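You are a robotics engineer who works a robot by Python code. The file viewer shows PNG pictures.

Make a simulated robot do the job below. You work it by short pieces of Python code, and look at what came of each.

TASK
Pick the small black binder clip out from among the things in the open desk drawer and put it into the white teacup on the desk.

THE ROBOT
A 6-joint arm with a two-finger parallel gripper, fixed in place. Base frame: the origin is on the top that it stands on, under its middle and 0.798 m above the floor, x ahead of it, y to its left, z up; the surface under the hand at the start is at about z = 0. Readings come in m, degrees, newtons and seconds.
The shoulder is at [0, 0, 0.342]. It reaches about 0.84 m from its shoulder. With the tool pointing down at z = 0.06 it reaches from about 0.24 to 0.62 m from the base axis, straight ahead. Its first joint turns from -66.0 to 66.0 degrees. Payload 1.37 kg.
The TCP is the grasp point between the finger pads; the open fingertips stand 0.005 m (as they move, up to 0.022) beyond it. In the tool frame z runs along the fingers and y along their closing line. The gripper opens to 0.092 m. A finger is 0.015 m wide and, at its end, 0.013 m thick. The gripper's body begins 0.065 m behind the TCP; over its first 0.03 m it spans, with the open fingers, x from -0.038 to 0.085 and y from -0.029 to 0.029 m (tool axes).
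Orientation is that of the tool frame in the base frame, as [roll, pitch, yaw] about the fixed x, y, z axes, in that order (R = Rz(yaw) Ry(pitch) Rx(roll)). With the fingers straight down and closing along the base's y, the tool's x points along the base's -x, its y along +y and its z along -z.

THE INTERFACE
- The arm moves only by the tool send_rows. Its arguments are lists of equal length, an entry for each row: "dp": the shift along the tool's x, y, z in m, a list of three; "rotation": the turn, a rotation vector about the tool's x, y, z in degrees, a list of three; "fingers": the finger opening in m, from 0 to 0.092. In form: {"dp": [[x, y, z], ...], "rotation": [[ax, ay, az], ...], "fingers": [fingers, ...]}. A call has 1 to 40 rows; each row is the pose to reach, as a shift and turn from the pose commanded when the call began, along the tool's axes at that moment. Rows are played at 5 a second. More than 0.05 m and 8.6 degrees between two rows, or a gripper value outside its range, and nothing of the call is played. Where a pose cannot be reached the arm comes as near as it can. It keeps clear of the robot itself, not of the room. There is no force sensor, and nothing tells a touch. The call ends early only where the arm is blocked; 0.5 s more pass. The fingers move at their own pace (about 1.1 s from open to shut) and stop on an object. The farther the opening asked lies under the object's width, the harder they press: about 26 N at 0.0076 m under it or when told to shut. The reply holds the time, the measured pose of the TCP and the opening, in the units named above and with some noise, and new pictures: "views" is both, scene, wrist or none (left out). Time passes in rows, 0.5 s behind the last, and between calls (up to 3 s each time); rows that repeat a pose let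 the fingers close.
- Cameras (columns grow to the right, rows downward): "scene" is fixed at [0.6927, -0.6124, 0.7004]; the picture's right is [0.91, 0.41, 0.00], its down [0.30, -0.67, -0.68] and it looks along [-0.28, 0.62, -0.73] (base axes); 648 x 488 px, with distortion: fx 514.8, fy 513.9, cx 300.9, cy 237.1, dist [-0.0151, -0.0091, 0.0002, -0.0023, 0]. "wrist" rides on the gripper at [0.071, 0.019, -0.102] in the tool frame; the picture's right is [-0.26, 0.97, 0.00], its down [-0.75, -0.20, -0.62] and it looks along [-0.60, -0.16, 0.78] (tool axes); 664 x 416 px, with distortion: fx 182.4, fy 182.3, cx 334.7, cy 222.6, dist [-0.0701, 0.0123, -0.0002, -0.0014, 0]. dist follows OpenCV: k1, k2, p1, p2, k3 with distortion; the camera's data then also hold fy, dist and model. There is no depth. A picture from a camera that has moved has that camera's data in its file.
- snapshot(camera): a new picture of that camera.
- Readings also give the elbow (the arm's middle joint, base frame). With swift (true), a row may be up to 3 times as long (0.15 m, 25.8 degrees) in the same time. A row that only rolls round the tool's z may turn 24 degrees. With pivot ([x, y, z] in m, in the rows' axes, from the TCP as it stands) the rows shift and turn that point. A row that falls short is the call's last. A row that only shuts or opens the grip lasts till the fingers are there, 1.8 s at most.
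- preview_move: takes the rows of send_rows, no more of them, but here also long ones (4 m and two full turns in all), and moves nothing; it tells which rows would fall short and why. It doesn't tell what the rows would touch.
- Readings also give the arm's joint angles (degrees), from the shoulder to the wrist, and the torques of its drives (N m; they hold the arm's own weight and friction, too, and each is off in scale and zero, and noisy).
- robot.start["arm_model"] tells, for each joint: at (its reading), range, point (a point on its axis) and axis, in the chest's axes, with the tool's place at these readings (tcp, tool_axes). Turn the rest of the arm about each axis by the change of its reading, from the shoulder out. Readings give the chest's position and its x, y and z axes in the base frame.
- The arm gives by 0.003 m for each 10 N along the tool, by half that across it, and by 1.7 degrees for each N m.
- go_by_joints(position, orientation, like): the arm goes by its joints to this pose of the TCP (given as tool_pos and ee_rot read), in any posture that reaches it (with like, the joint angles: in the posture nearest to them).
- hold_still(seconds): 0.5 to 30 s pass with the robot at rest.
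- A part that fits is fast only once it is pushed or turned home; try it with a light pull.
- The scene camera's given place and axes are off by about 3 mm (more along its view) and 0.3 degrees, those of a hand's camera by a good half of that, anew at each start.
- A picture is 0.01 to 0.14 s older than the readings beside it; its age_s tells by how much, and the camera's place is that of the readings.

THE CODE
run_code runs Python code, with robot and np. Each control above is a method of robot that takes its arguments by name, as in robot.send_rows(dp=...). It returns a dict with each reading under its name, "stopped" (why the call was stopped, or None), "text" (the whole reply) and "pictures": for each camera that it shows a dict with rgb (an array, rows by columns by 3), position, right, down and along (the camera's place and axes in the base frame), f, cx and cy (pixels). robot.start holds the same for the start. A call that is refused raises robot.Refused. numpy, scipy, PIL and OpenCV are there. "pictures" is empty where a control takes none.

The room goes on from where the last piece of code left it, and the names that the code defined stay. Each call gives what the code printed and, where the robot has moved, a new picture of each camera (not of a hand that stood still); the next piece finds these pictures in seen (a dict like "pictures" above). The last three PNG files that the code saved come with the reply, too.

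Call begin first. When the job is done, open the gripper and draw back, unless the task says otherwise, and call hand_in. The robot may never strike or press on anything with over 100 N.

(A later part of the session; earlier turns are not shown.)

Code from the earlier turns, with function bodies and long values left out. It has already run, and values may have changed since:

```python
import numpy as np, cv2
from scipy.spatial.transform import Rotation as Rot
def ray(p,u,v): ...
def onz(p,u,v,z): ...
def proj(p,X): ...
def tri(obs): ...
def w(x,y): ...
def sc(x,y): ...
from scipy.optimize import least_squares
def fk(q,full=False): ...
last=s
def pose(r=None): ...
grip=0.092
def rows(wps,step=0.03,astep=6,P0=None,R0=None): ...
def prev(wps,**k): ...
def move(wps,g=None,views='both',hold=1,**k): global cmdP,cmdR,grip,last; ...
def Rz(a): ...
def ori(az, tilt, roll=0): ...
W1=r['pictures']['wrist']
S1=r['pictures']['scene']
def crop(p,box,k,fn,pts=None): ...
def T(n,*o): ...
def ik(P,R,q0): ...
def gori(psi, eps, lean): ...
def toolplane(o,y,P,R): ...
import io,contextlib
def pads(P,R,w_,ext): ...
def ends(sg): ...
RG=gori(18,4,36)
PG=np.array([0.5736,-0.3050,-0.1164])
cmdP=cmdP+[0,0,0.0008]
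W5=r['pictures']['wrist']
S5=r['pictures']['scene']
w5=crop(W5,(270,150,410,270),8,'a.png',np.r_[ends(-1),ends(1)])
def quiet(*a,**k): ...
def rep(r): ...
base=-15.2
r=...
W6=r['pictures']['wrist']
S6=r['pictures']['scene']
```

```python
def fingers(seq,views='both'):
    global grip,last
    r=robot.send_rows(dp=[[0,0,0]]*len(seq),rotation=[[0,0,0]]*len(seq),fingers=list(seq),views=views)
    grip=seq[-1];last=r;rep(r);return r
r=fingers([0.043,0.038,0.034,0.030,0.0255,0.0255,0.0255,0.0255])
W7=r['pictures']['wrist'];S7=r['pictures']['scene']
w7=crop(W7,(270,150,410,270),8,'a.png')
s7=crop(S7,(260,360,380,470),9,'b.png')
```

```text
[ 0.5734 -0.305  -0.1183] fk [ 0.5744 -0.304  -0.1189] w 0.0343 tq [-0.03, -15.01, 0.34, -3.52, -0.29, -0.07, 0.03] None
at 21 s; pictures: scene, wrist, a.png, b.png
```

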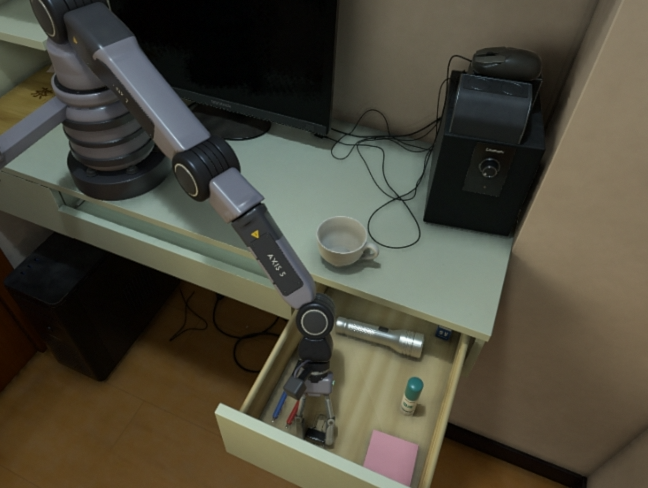

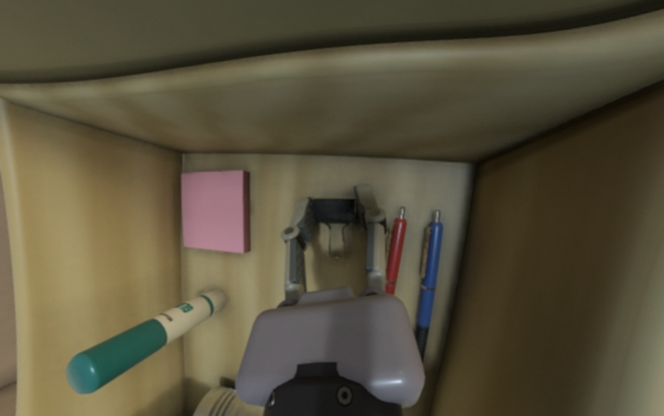

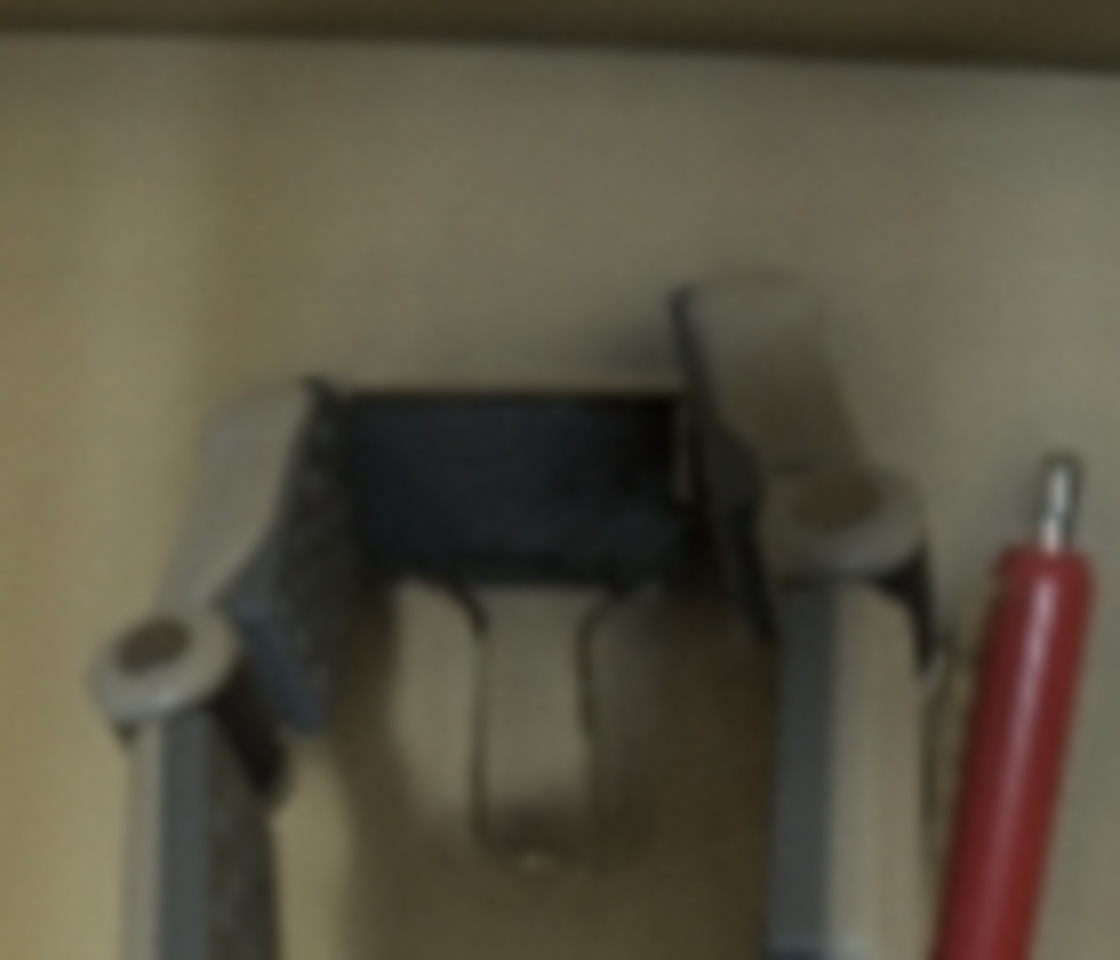

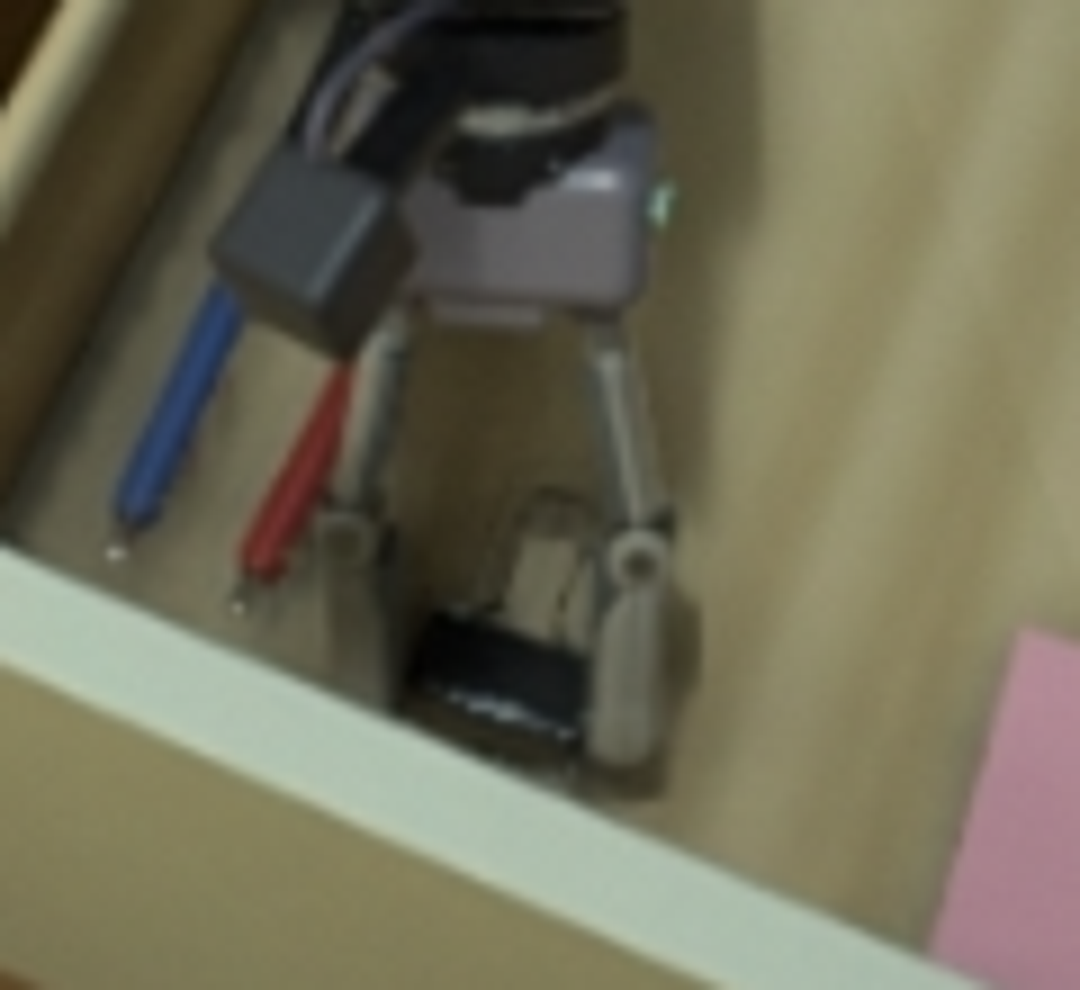

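```python
r=quiet([(cmdP+[-0.001,0.003,0.015],RG)],step=0.004,hold=3);rep(r)
W8=r['pictures']['wrist'];S8=r['pictures']['scene']
w8=crop(W8,(270,150,410,270),8,'a.png')
s8=crop(S8,(260,360,380,470),9,'b.png')
```

```text
[ 0.5732 -0.3018 -0.1031] fk [ 0.5725 -0.3023 -0.1035] w 0.0343 tq [-0.25, -14.83, 0.38, -3.58, -0.25, 0.05, -0.02] None
at 23 s; pictures: scene, wrist, a.png, b.png
```

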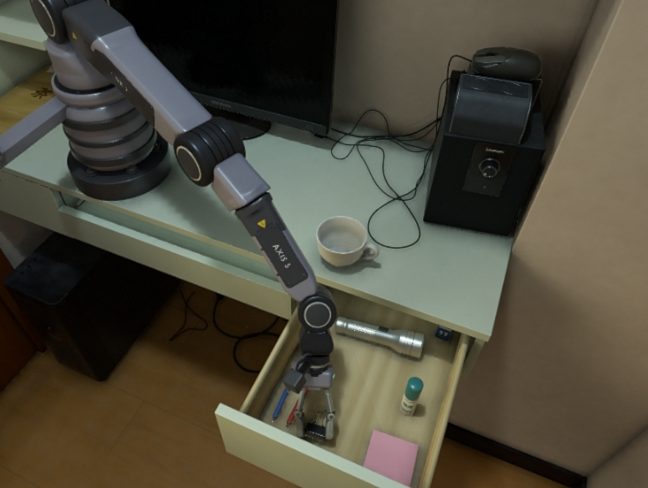

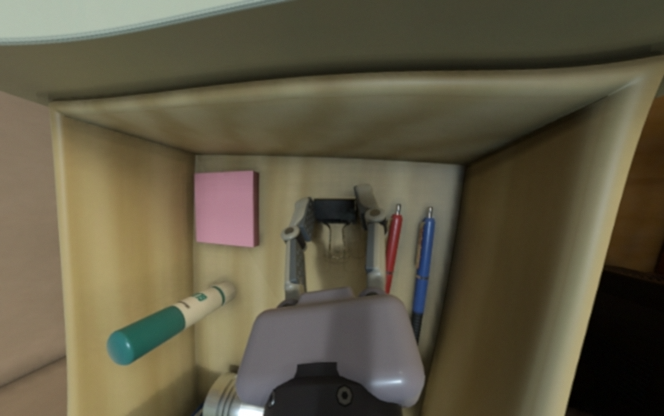

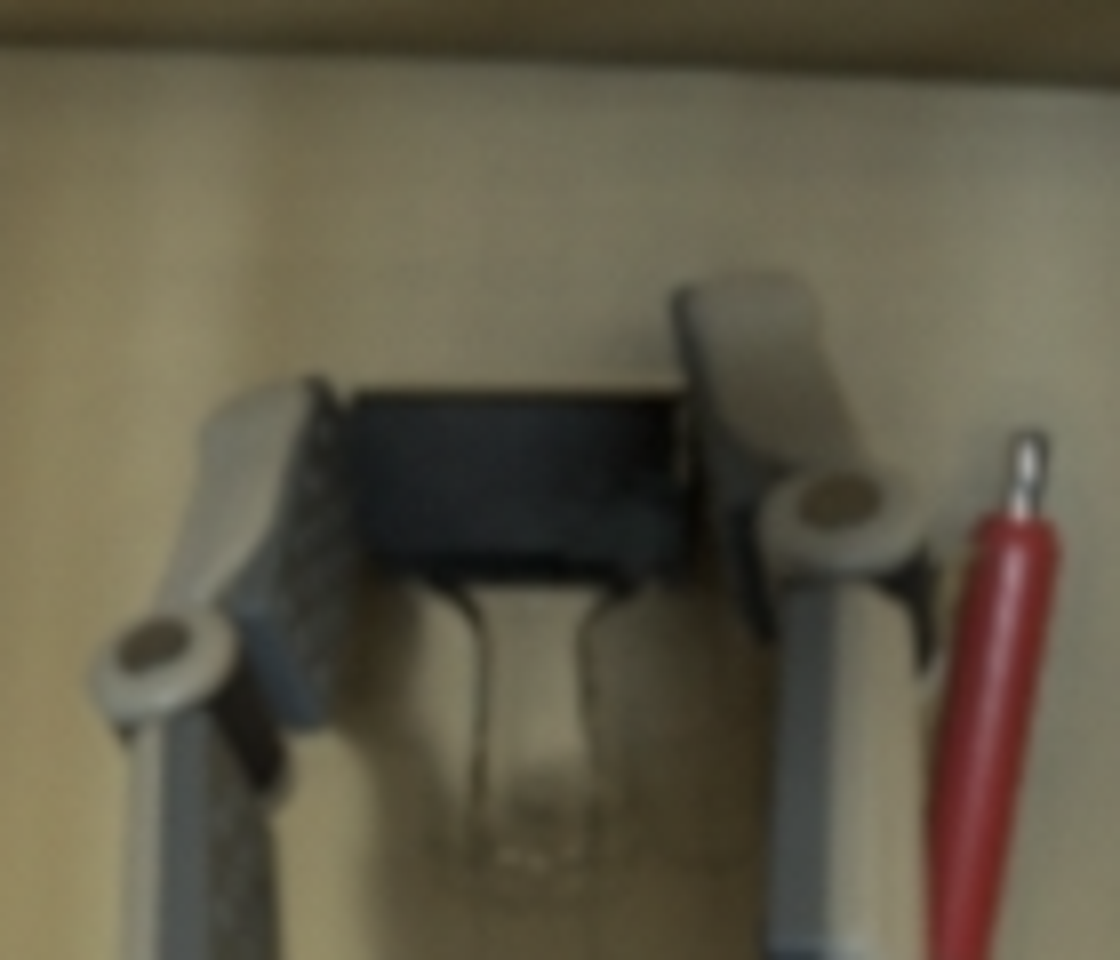

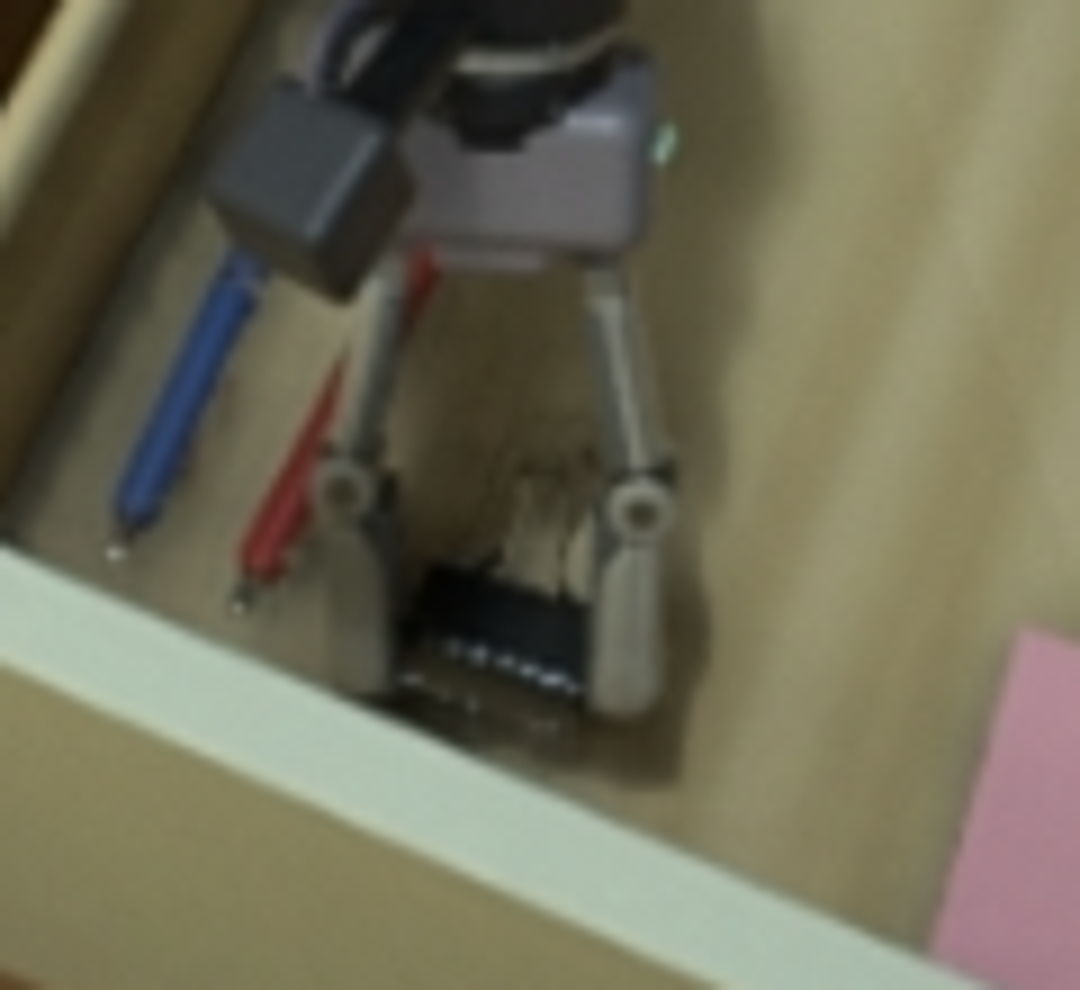

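```python
RV=gori(10,0,0)
wps=[([0.56,-0.275,-0.04],RG),([0.54,-0.235,0.07],RG),([0.52,-0.17,0.135],gori(14,2,15)),([0.51,-0.10,0.135],RV)]
prev(wps,step=0.015,astep=4)
r=move(wps,step=0.015,astep=4,hold=2)
W9=r['pictures']['wrist'];S9=r['pictures']['scene'];r9=r
s0=crop(S1,(305,205,390,280),12,'b.png')
```

```text
every row is in reach
time: 28.3
tool_pos: [0.5093, -0.1005, 0.136]
ee_rot: [179.9, -0.1, -79.7]
width: 0.0343
joint angles: [11.0, 54.9, 0.0, 83.9, -0.2, 41.1, -111.1]
joint torques: [0.19, -13.31, 0.34, -2.9, -0.05, -0.04, -0.01]
elbow: [0.3056, -0.0567, 0.5229]
joints allow a turn about the tool's z of: [280.0, -60.0]
chest position: [-0.001, -0.0006, 0.3421]
chest axes: [[1.0, 0.0, 0.0], [0.0, 1.0, 0.0], [0.0, 0.0, 1.0]]
at 28 s; pictures: scene, wrist, b.png
```

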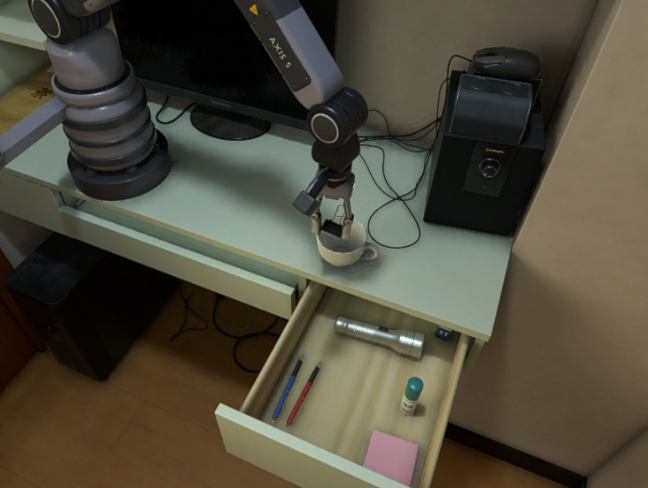

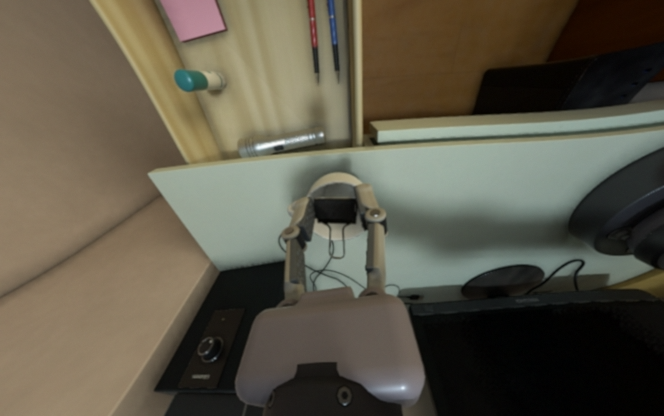

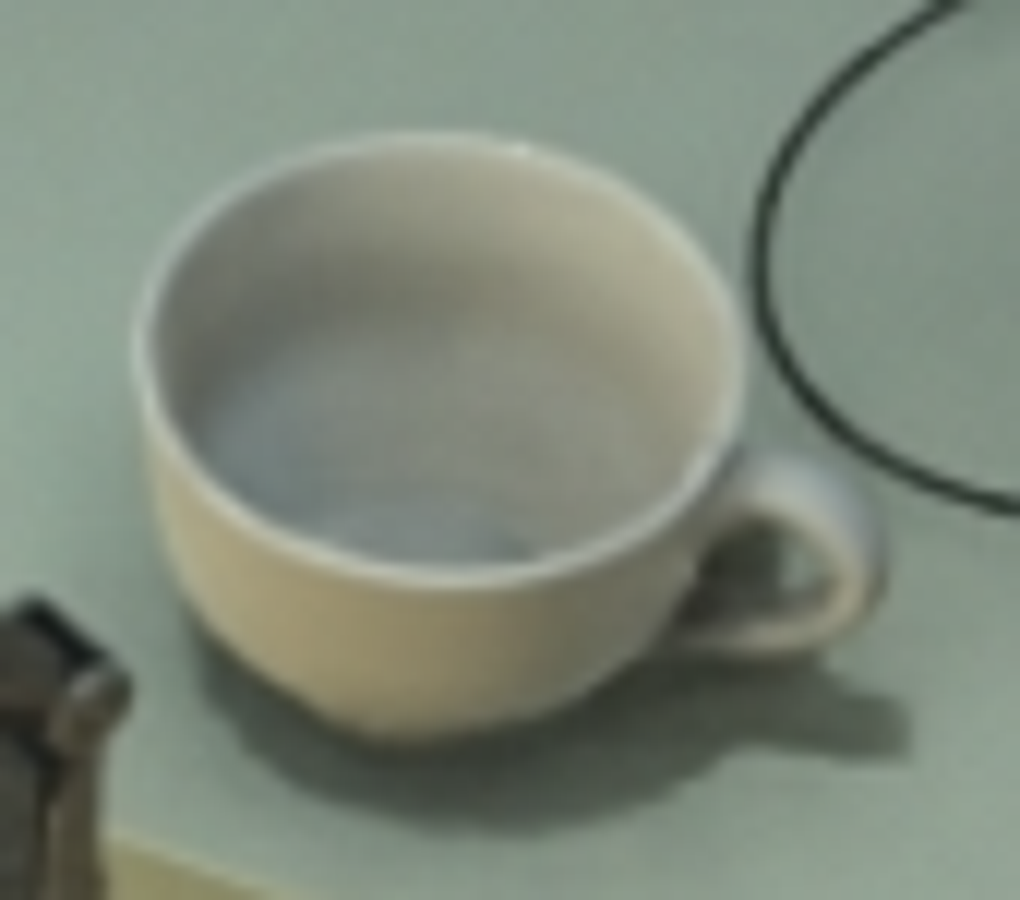

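```python
w9=crop(W9,(275,160,400,260),9,'a.png')
w1c=crop(W1,(470,0,664,110),6,'b.png')
```

```text
at 28 s; pictures: a.png, b.png
```

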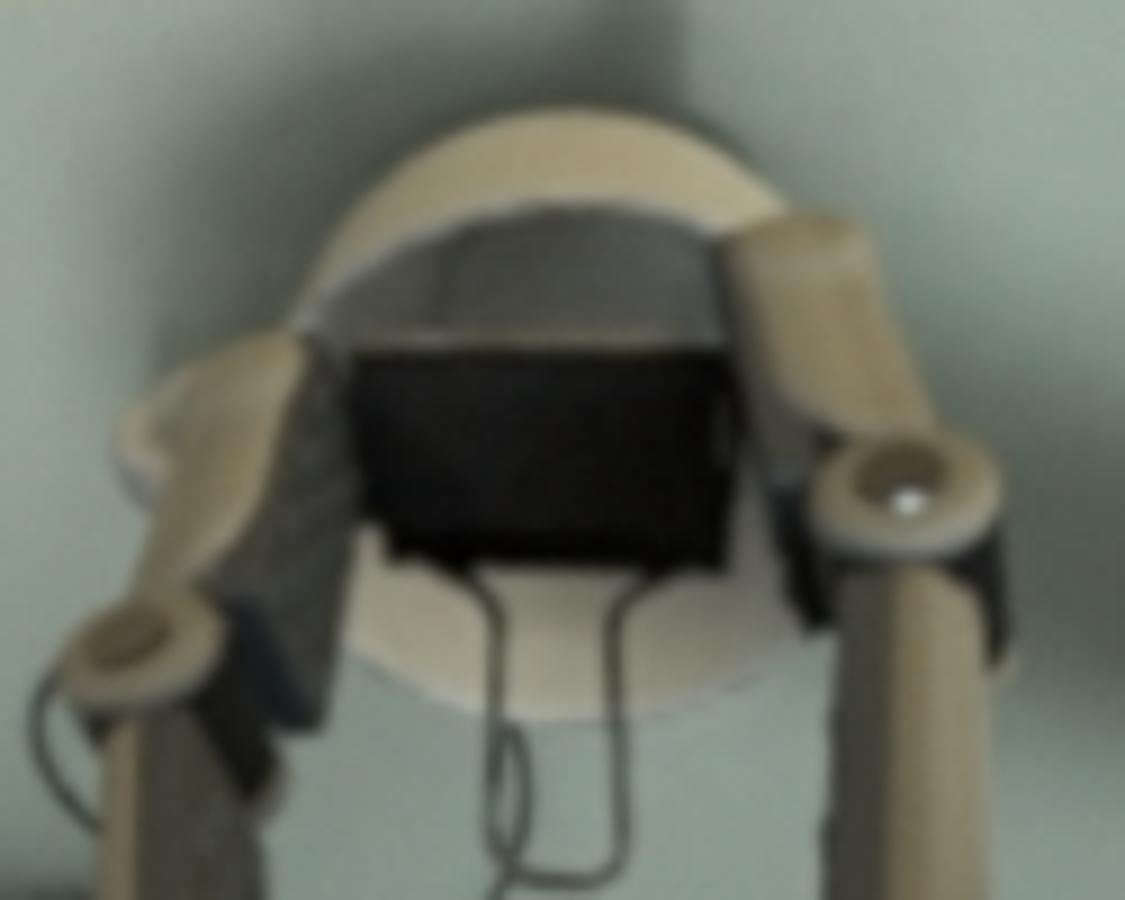

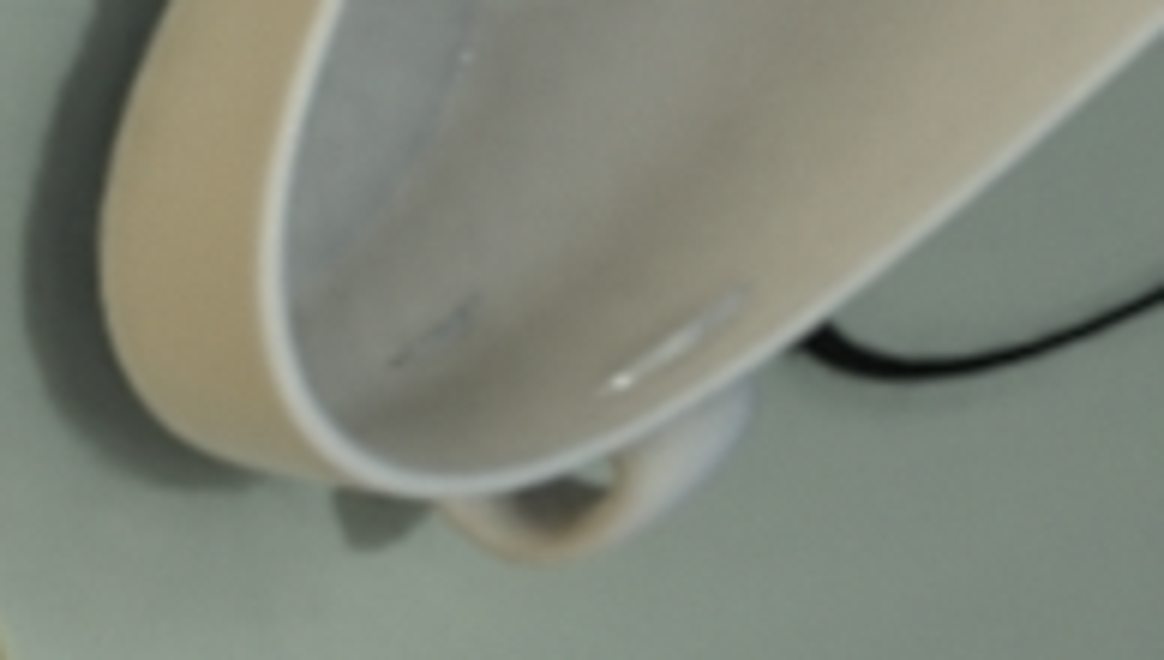

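```python
oS=[s0(*p) for p in[(143,350),(200,235),(300,160),(430,136),(560,160),(680,245),(738,360),(700,480),(590,555),(450,580),(300,548),(190,465)]]
o9=[w9(*p) for p in[(315,310),(390,248),(480,210),(580,196),(680,215),(365,655),(450,705),(570,720),(690,700),(780,655)]]
o1=[w1c(*p) for p in[(328,5),(285,130),(268,260),(290,390),(350,462),(440,488),(560,465),(700,395),(850,280),(1000,160),(1150,30)]]
o0=[w(*p) for p in[(762,425),(800,368),(870,351),(950,375),(992,440),(960,503),(890,523),(800,492)]]
def fit(obs):
    def f(x): return [np.linalg.norm(onz(*o,x[2])[:2]-x[:2])-x[3] for o in obs]
    o=least_squares(f,[0.507,-0.043,0.062,0.043]);return o.x,np.std(o.fun)
print('wrist',fit(o9+o1+o0));print('all',fit(oS+o9+o1+o0));print('9+S',fit(oS+o9))
for z in(0.06,0.065):
  for nm,ob in(('S',oS),('9',o9),('1',o1),('0',o0)):
    o=least_squares(lambda x:[np.linalg.norm(onz(*o,z)[:2]-x[:2])-x[2] for o in ob],[0.507,-0.043,0.043]);print(z,nm,o.x)
# outer silhouette -> profile
def prof_from(obs,c):
    out=[]
    for z in np.arange(0.005,0.062,0.005):
        out.append((round(z,3),round(min(np.linalg.norm(onz(*o,z)[:2]-c) for o in obs),4)))
    return out
sil=[s0(*p) for p in[(145,440),(155,510),(175,570),(215,630),(270,680),(320,710),(370,742),(430,745),(500,728),(570,700),(630,660),(690,580)]]
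o=least_squares(lambda x:[np.linalg.norm(onz(*o,0.062)[:2]-x[:2])-x[2] for o in oS],[0.507,-0.043,0.043])
print(prof_from(sil,o.x[:2]))
```

```text
wrist (array([ 0.5091, -0.0449,  0.0612,  0.0427]), np.float64(0.001365936437868745))
all (array([ 0.5079, -0.044 ,  0.0635,  0.0427]), np.float64(0.0027693745307102464))
9+S (array([ 0.5105, -0.0491,  0.072 ,  0.0409]), np.float64(0.0022511536449367317))
0.06 S [ 0.5076 -0.0357  0.0426]
0.06 9 [ 0.5097 -0.0426  0.0427]
0.06 1 [ 0.5109 -0.0457  0.0426]
0.06 0 [ 0.5088 -0.0458  0.0417]
0.065 S [ 0.5091 -0.0402  0.0423]
0.065 9 [ 0.5095 -0.0463  0.0415]
0.065 1 [ 0.5087 -0.0502  0.0414]
0.065 0 [ 0.5047 -0.044   0.0411]
[(np.float64(0.005), np.float64(0.0242)), (np.float64(0.01), np.float64(0.0278)), (np.float64(0.015), np.float64(0.0315)), (np.float64(0.02), np.float64(0.0348)), (np.float64(0.025), np.float64(0.0375)), (np.float64(0.03), np.float64(0.0396)), (np.float64(0.035), np.float64(0.0406)), (np.float64(0.04), np.float64(0.0417)), (np.float64(0.045), np.float64(0.0418)), (np.float64(0.05), np.float64(0.0424)), (np.float64(0.055), np.float64(0.0435)), (np.float64(0.06), np.float64(0.045))]
at 28 s; pictures: none, as the robot has not moved
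```

```python
CUP=np.array([0.5095,-0.0445])
RC=gori(10,0,-15)
cmdP,cmdR=pose(r9);cmdP=(cmdP+fk(r9['joint angles'])[0])/2
def tcp_for(z,d=0.002):
    t=np.r_[CUP+d*RV[:2,0],z];return t-0.019*RC[:,2]
wps=[(tcp_for(0.11),RC),(tcp_for(0.078),RC)]
prev(wps+[(tcp_for(0.03),RC)],step=0.01,astep=3)
r=move(wps,step=0.01,astep=3,hold=2);print(tcp_for(0.078),fk(r['joint angles'])[0])
W10=r['pictures']['wrist'];S10=r['pictures']['scene']
th=np.linspace(0,2*np.pi,24,endpoint=False);rim=np.c_[CUP[0]+0.0427*np.cos(th),CUP[1]+0.0427*np.sin(th),0*th+0.0615]
w10=crop(W10,(255,140,420,300),6,'a.png',rim)
s10=crop(S10,(280,170,400,280),9,'b.png')
```

```text
every row is in reach
time: 30.8
tool_pos: [0.5111, -0.0502, 0.0959]
ee_rot: [-179.5, 15.1, -79.9]
width: 0.0343
joint angles: [11.0, 61.7, 0.0, 79.9, 20.2, 45.5, -126.2]
joint torques: [-0.04, -14.46, 0.33, -2.62, 0.04, 0.06, 0.04]
elbow: [0.3245, -0.0643, 0.4836]
joints allow a turn about the tool's z of: [290.0, -40.0]
chest position: [-0.001, -0.0006, 0.3421]
chest axes: [[1.0, 0.0, 0.0], [0.0, 1.0, 0.0], [0.0, 0.0, 1.0]]
[ 0.5107 -0.0513  0.0964] [ 0.5112 -0.0505  0.0961]
at 31 s; pictures: scene, wrist, a.png, b.png
```

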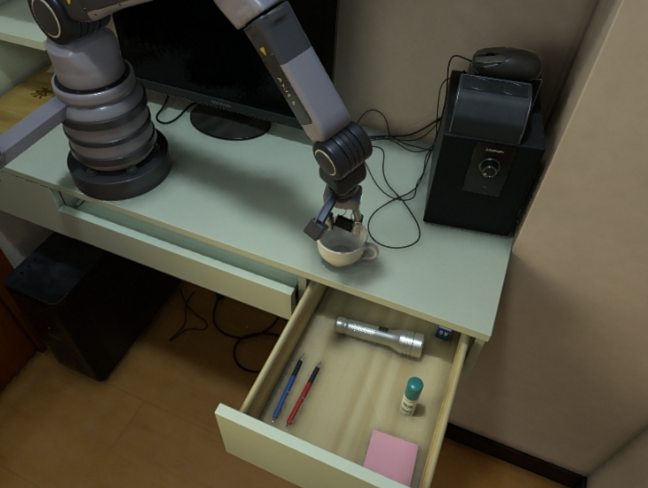

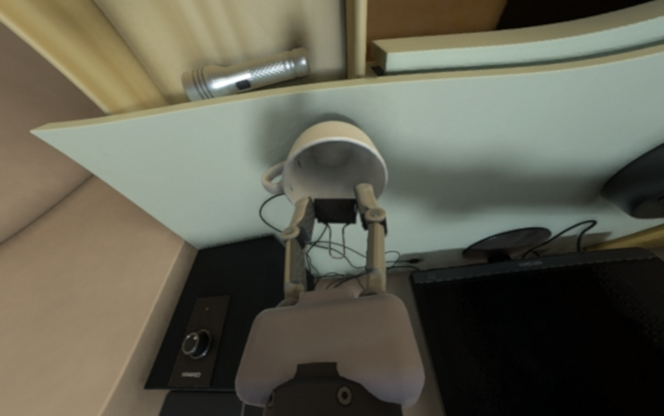

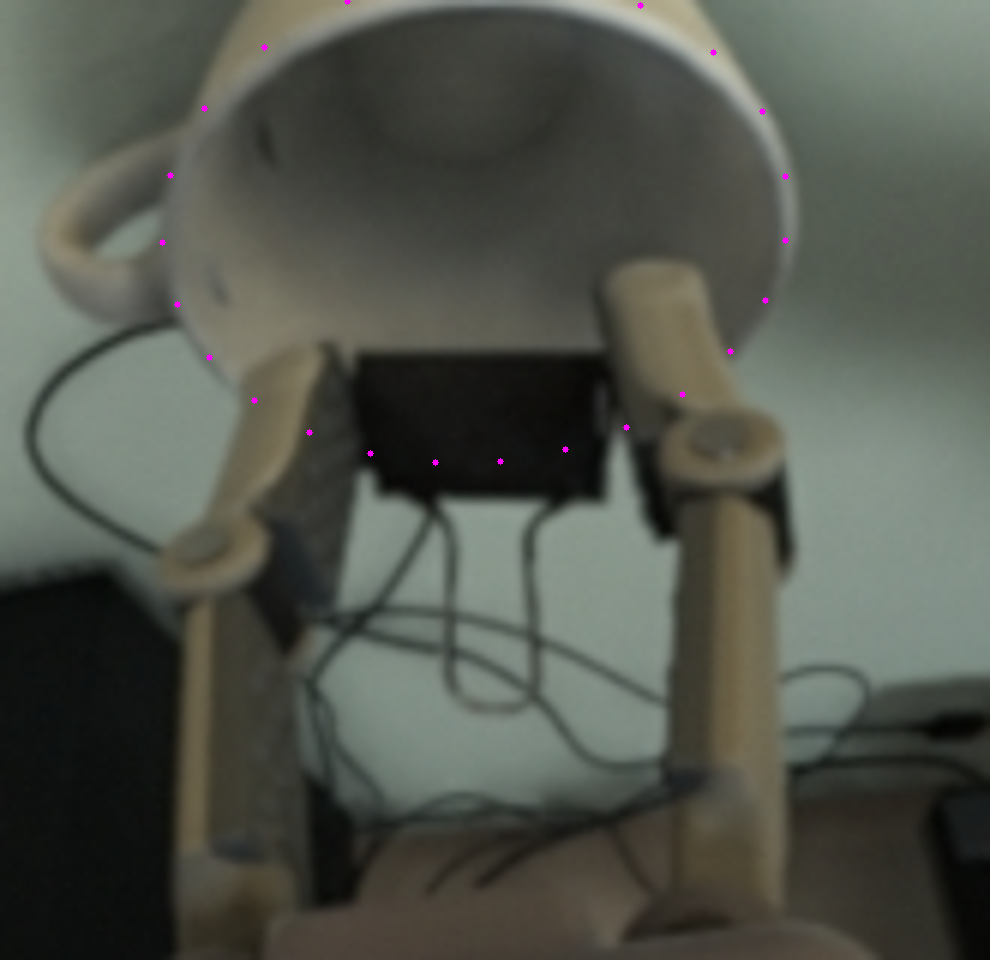

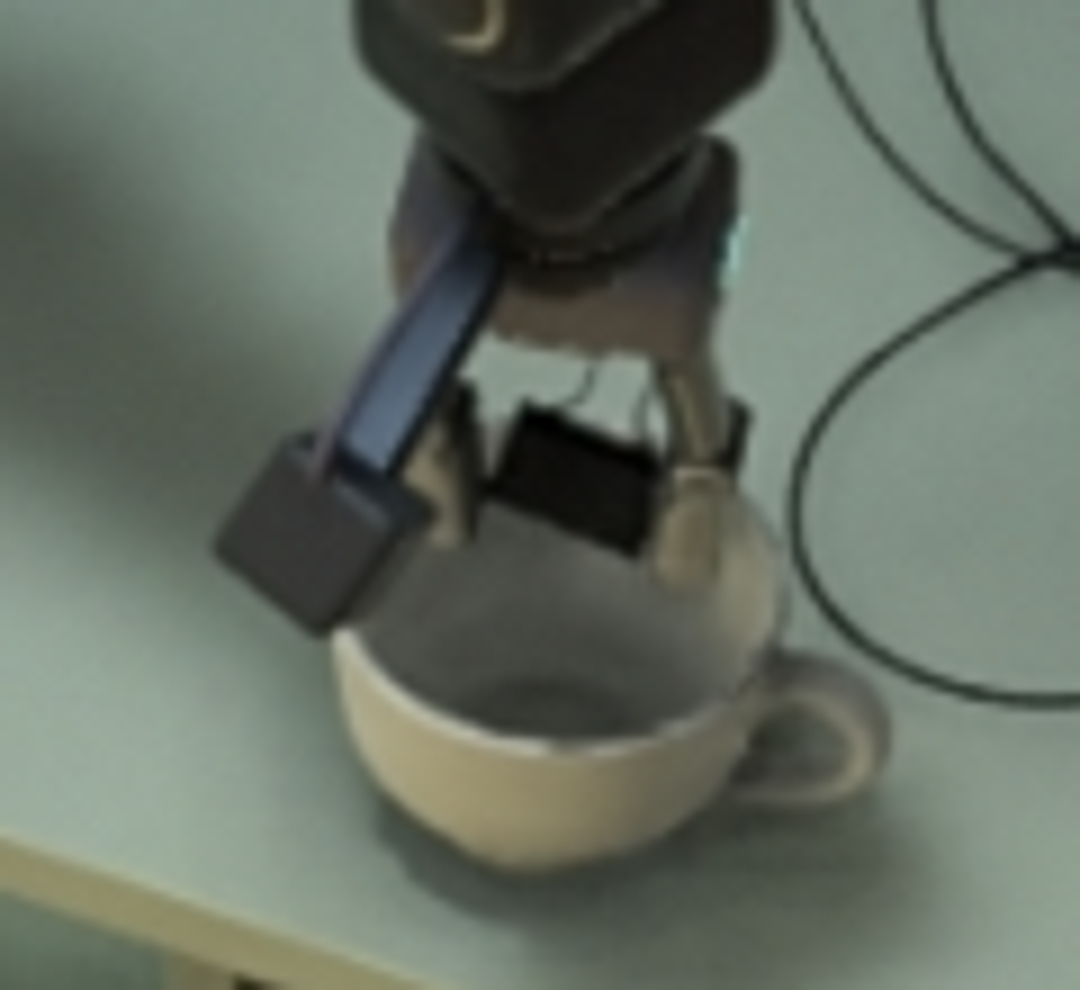

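```python
o10=[w10(*p) for p in[(215,108),(280,55),(380,12),(490,-2),(620,15),(710,62),(770,130),(790,210),(778,285),(745,350),(178,180),(172,250),(190,320),(230,380)]]
x,e=fit(o9+o1+o0+o10);print(x,e);x2,e=fit(o9+o10+o1);print(x2,e)
for z in(0.062,0.064):
    o=least_squares(lambda x:[np.linalg.norm(onz(*o,z)[:2]-x[:2])-x[2] for o in o10],[0.507,-0.043,0.043]);print(z,o.x)
CUP=np.array([0.5083,-0.0445])
r=move([(tcp_for(0.048),RC)],step=0.006,hold=2);print(tcp_for(0.048),fk(r['joint angles'])[0])
W11=r['pictures']['wrist'];S11=r['pictures']['scene']
w11=crop(W11,(245,130,430,300),6,'a.png',rim)
s11=crop(S11,(280,170,400,280),9,'b.png')
```

```text
[ 0.5089 -0.0445  0.0617  0.0425] 0.0013910345422205692
[ 0.5092 -0.0436  0.0608  0.043 ] 0.0012938085254965536
0.062 [ 0.5089 -0.0427  0.0426]
0.064 [ 0.5089 -0.0446  0.0419]
time: 32.5
tool_pos: [0.5111, -0.0521, 0.0663]
ee_rot: [-179.5, 15.1, -80.0]
width: 0.0343
joint angles: [11.1, 65.2, 0.0, 78.9, 21.1, 43.1, -127.5]
joint torques: [-0.07, -14.5, 0.32, -2.45, 0.06, 0.11, 0.03]
elbow: [0.332, -0.0658, 0.4651]
joints allow a turn about the tool's z of: [300.0, -40.0]
chest position: [-0.001, -0.0006, 0.3421]
chest axes: [[1.0, 0.0, 0.0], [0.0, 1.0, 0.0], [0.0, 0.0, 1.0]]
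[ 0.5095 -0.0513  0.0664] [ 0.5104 -0.0513  0.0672]
at 33 s; pictures: scene, wrist, a.png, b.png
```

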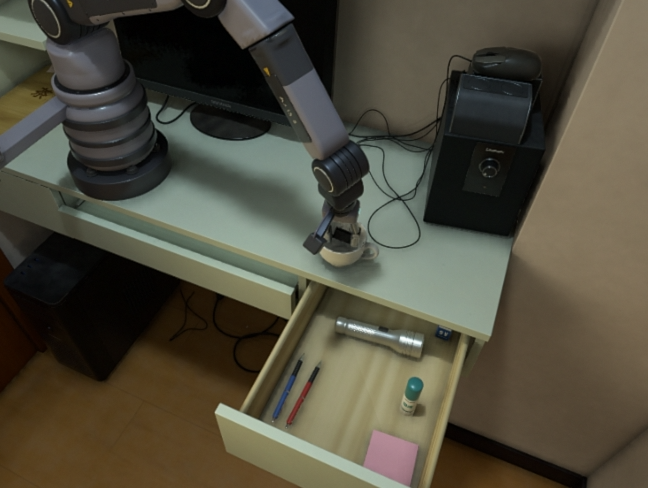

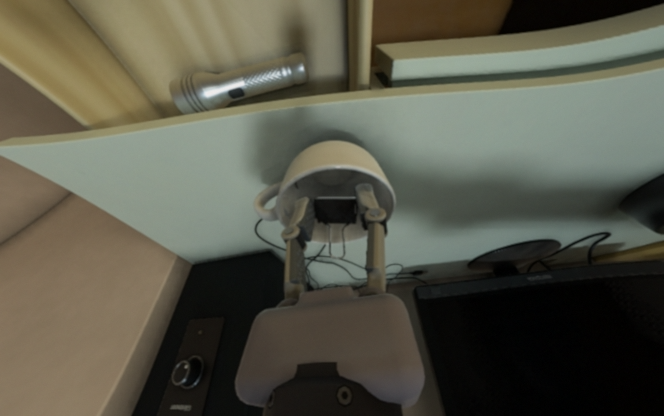

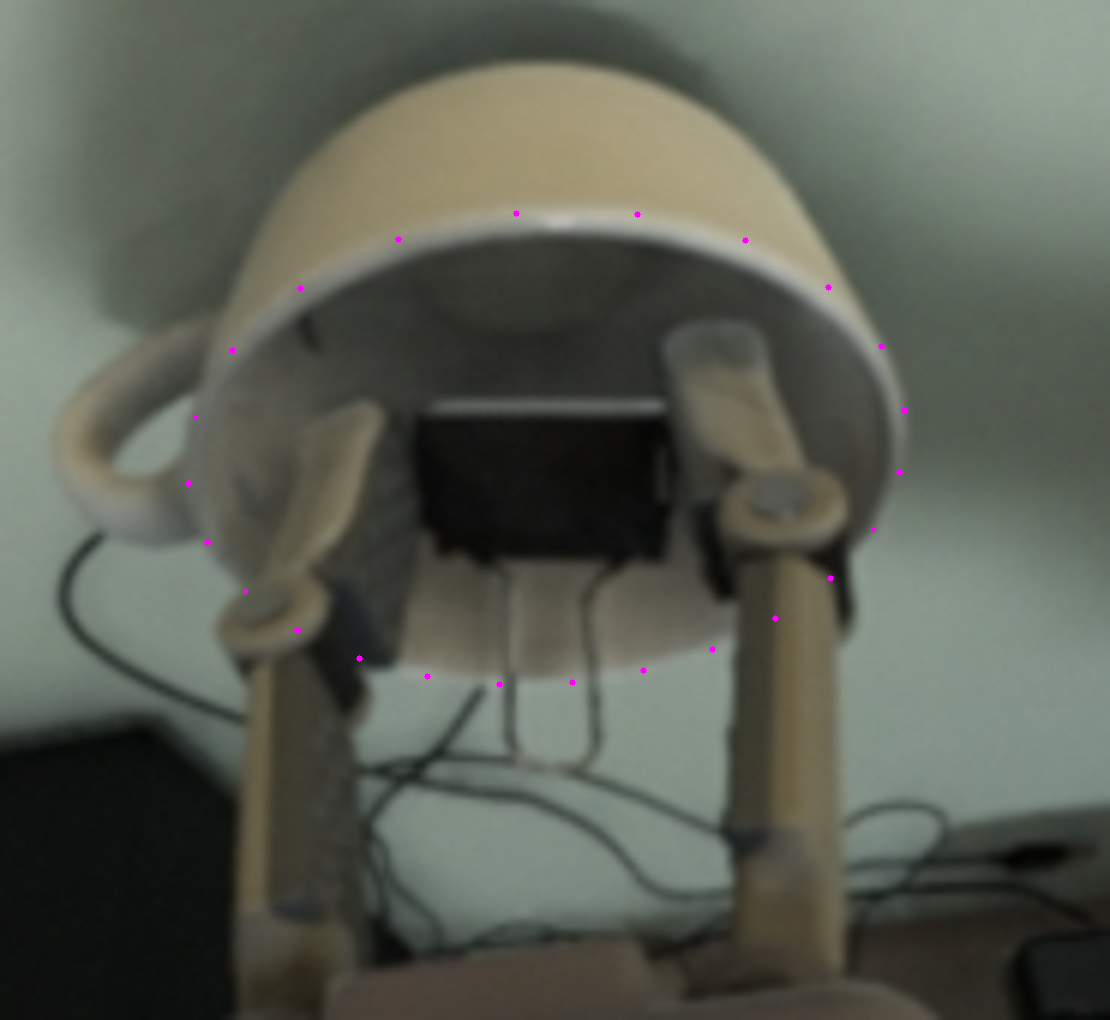

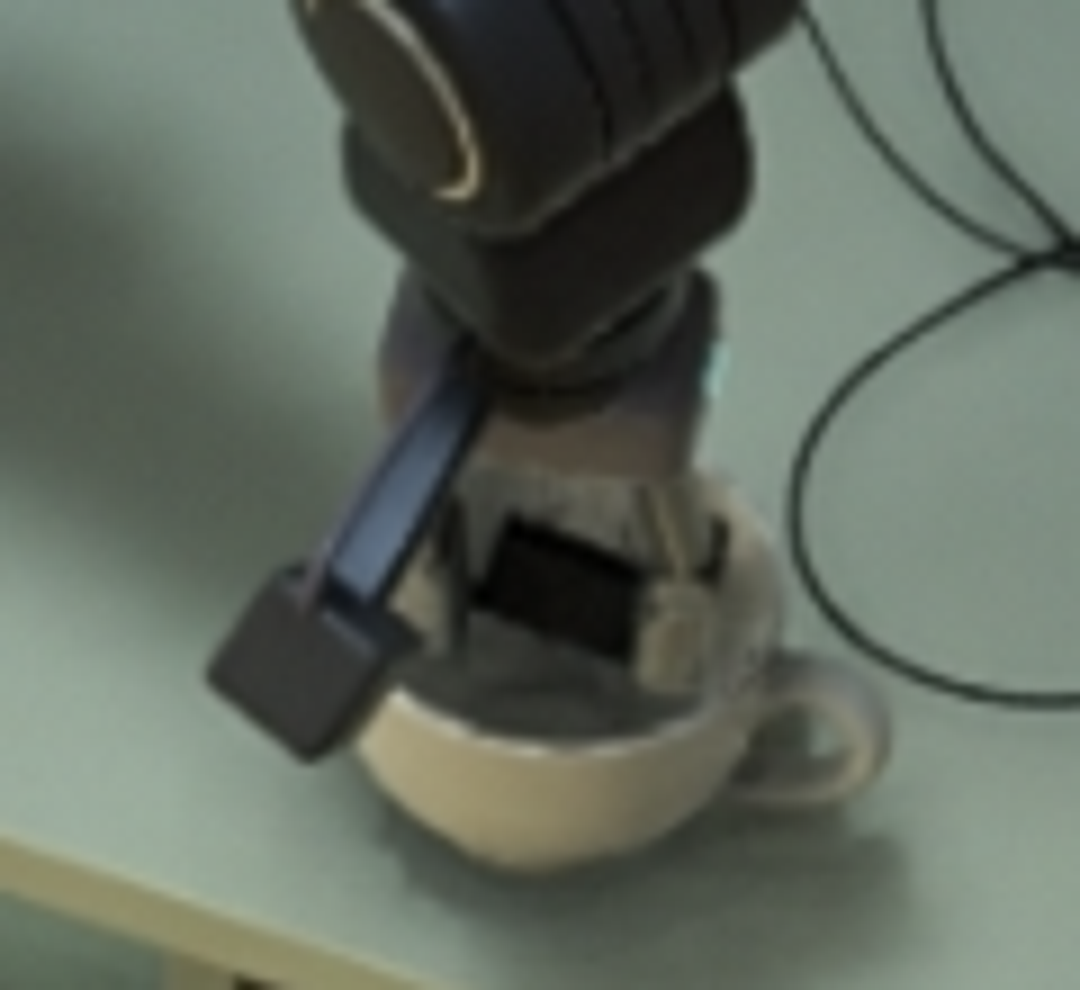

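```python
CUP=np.array([0.5080,-0.0440])
r=move([(tcp_for(0.029),RC)],step=0.004,hold=2);print(tcp_for(0.029),fk(r['joint angles'])[0])
W12=r['pictures']['wrist'];S12=r['pictures']['scene']
w12=crop(W12,(245,130,430,300),6,'a.png',rim)
s12=crop(S12,(280,170,400,280),9,'b.png')
```

```text
time: 34.0
tool_pos: [0.5084, -0.052, 0.0469]
ee_rot: [-179.5, 15.1, -79.9]
width: 0.0343
joint angles: [11.2, 67.6, 0.0, 78.1, 21.8, 41.6, -128.4]
joint torques: [-0.14, -14.39, 0.43, -2.15, 0.03, 0.07, 0.02]
elbow: [0.3351, -0.0687, 0.4503]
joints allow a turn about the tool's z of: [300.0, -40.0]
chest position: [-0.001, -0.0006, 0.3421]
chest axes: [[1.0, 0.0, 0.0], [0.0, 1.0, 0.0], [0.0, 0.0, 1.0]]
[ 0.5092 -0.0508  0.0474] [ 0.5094 -0.0519  0.0478]
at 34 s; pictures: scene, wrist, a.png, b.png
```

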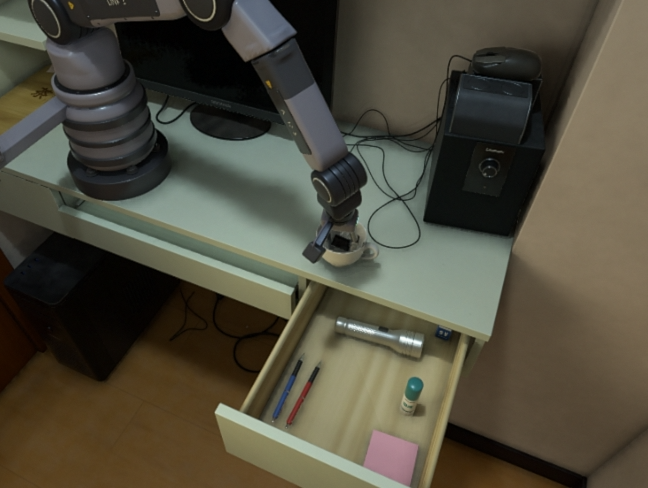

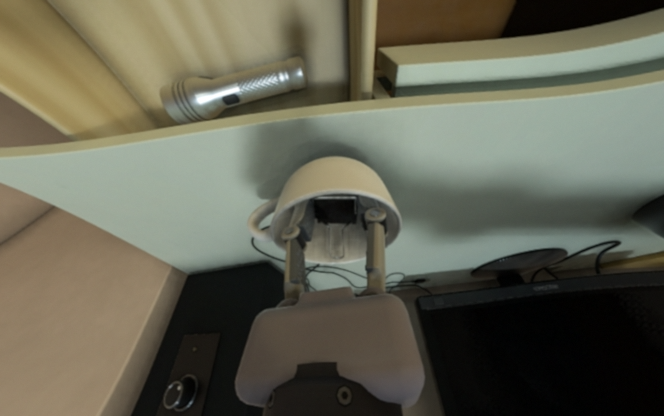

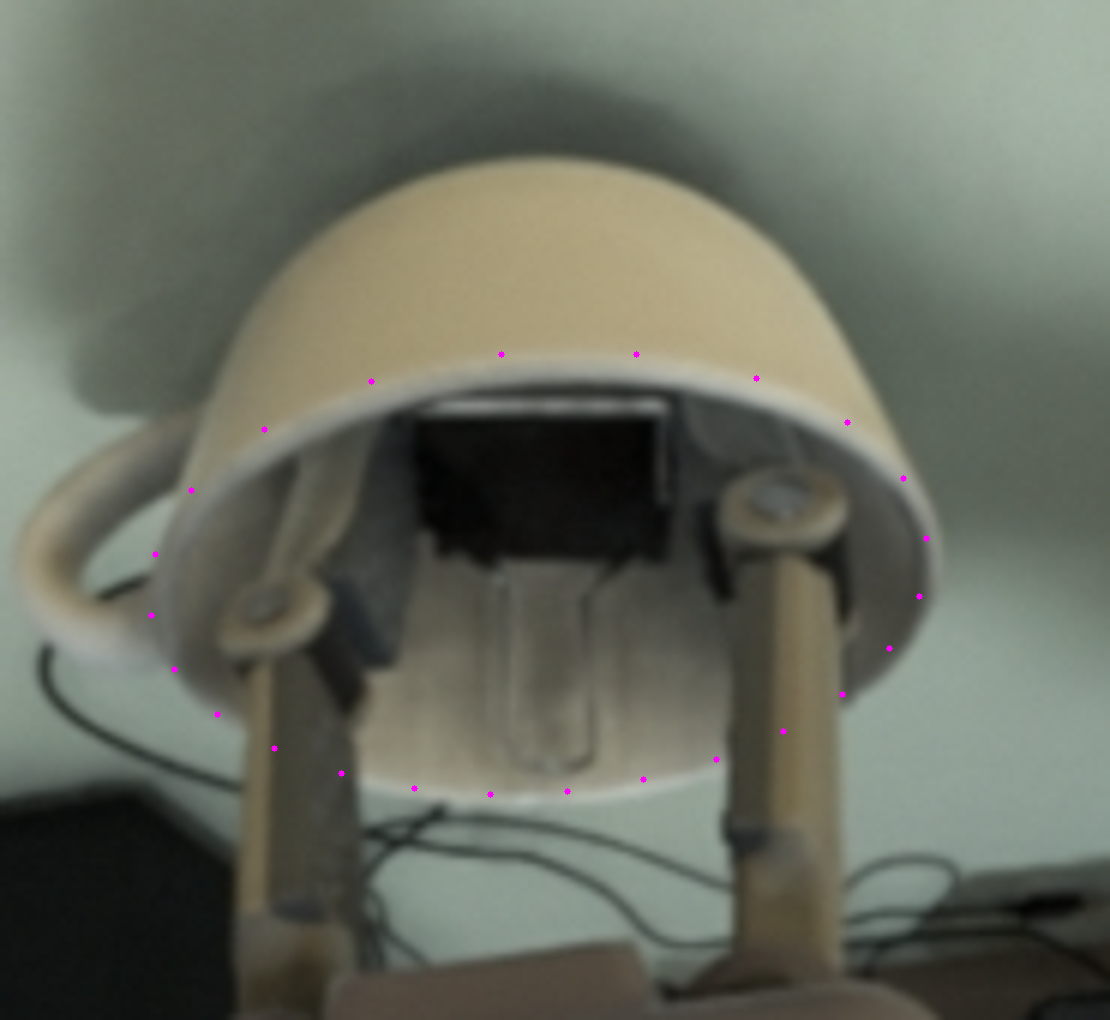

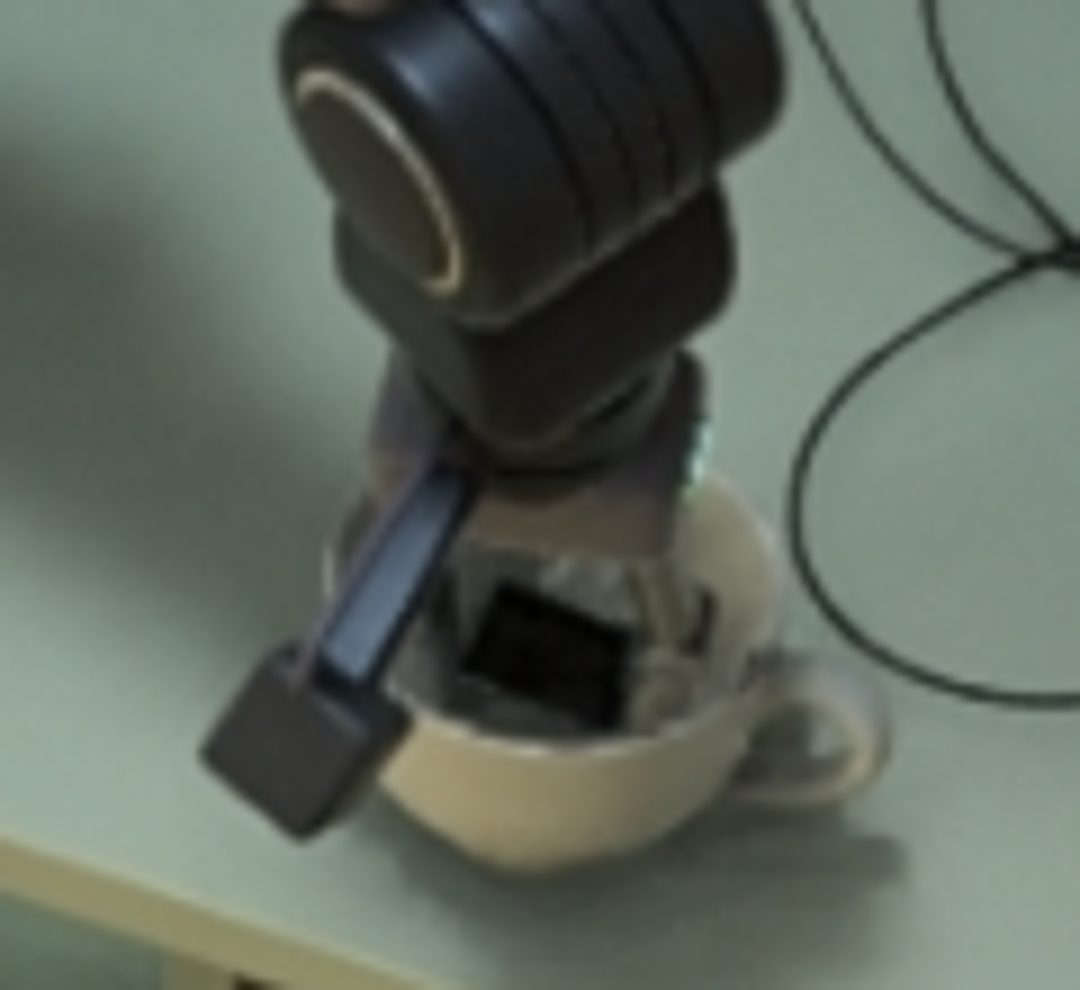

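```python
r=fingers([0.0405]*5)
W13=r['pictures']['wrist'];S13=r['pictures']['scene']
w13=crop(W13,(245,130,430,300),6,'a.png')
s13=crop(S13,(280,170,400,280),9,'b.png')
```

```text
[ 0.5083 -0.052   0.0469] fk [ 0.5093 -0.0521  0.0477] w 0.04 tq [-0.02, -14.4, 0.1, -2.25, 0.06, 0.1, 0.03] None
at 35 s; pictures: scene, wrist, a.png, b.png
```

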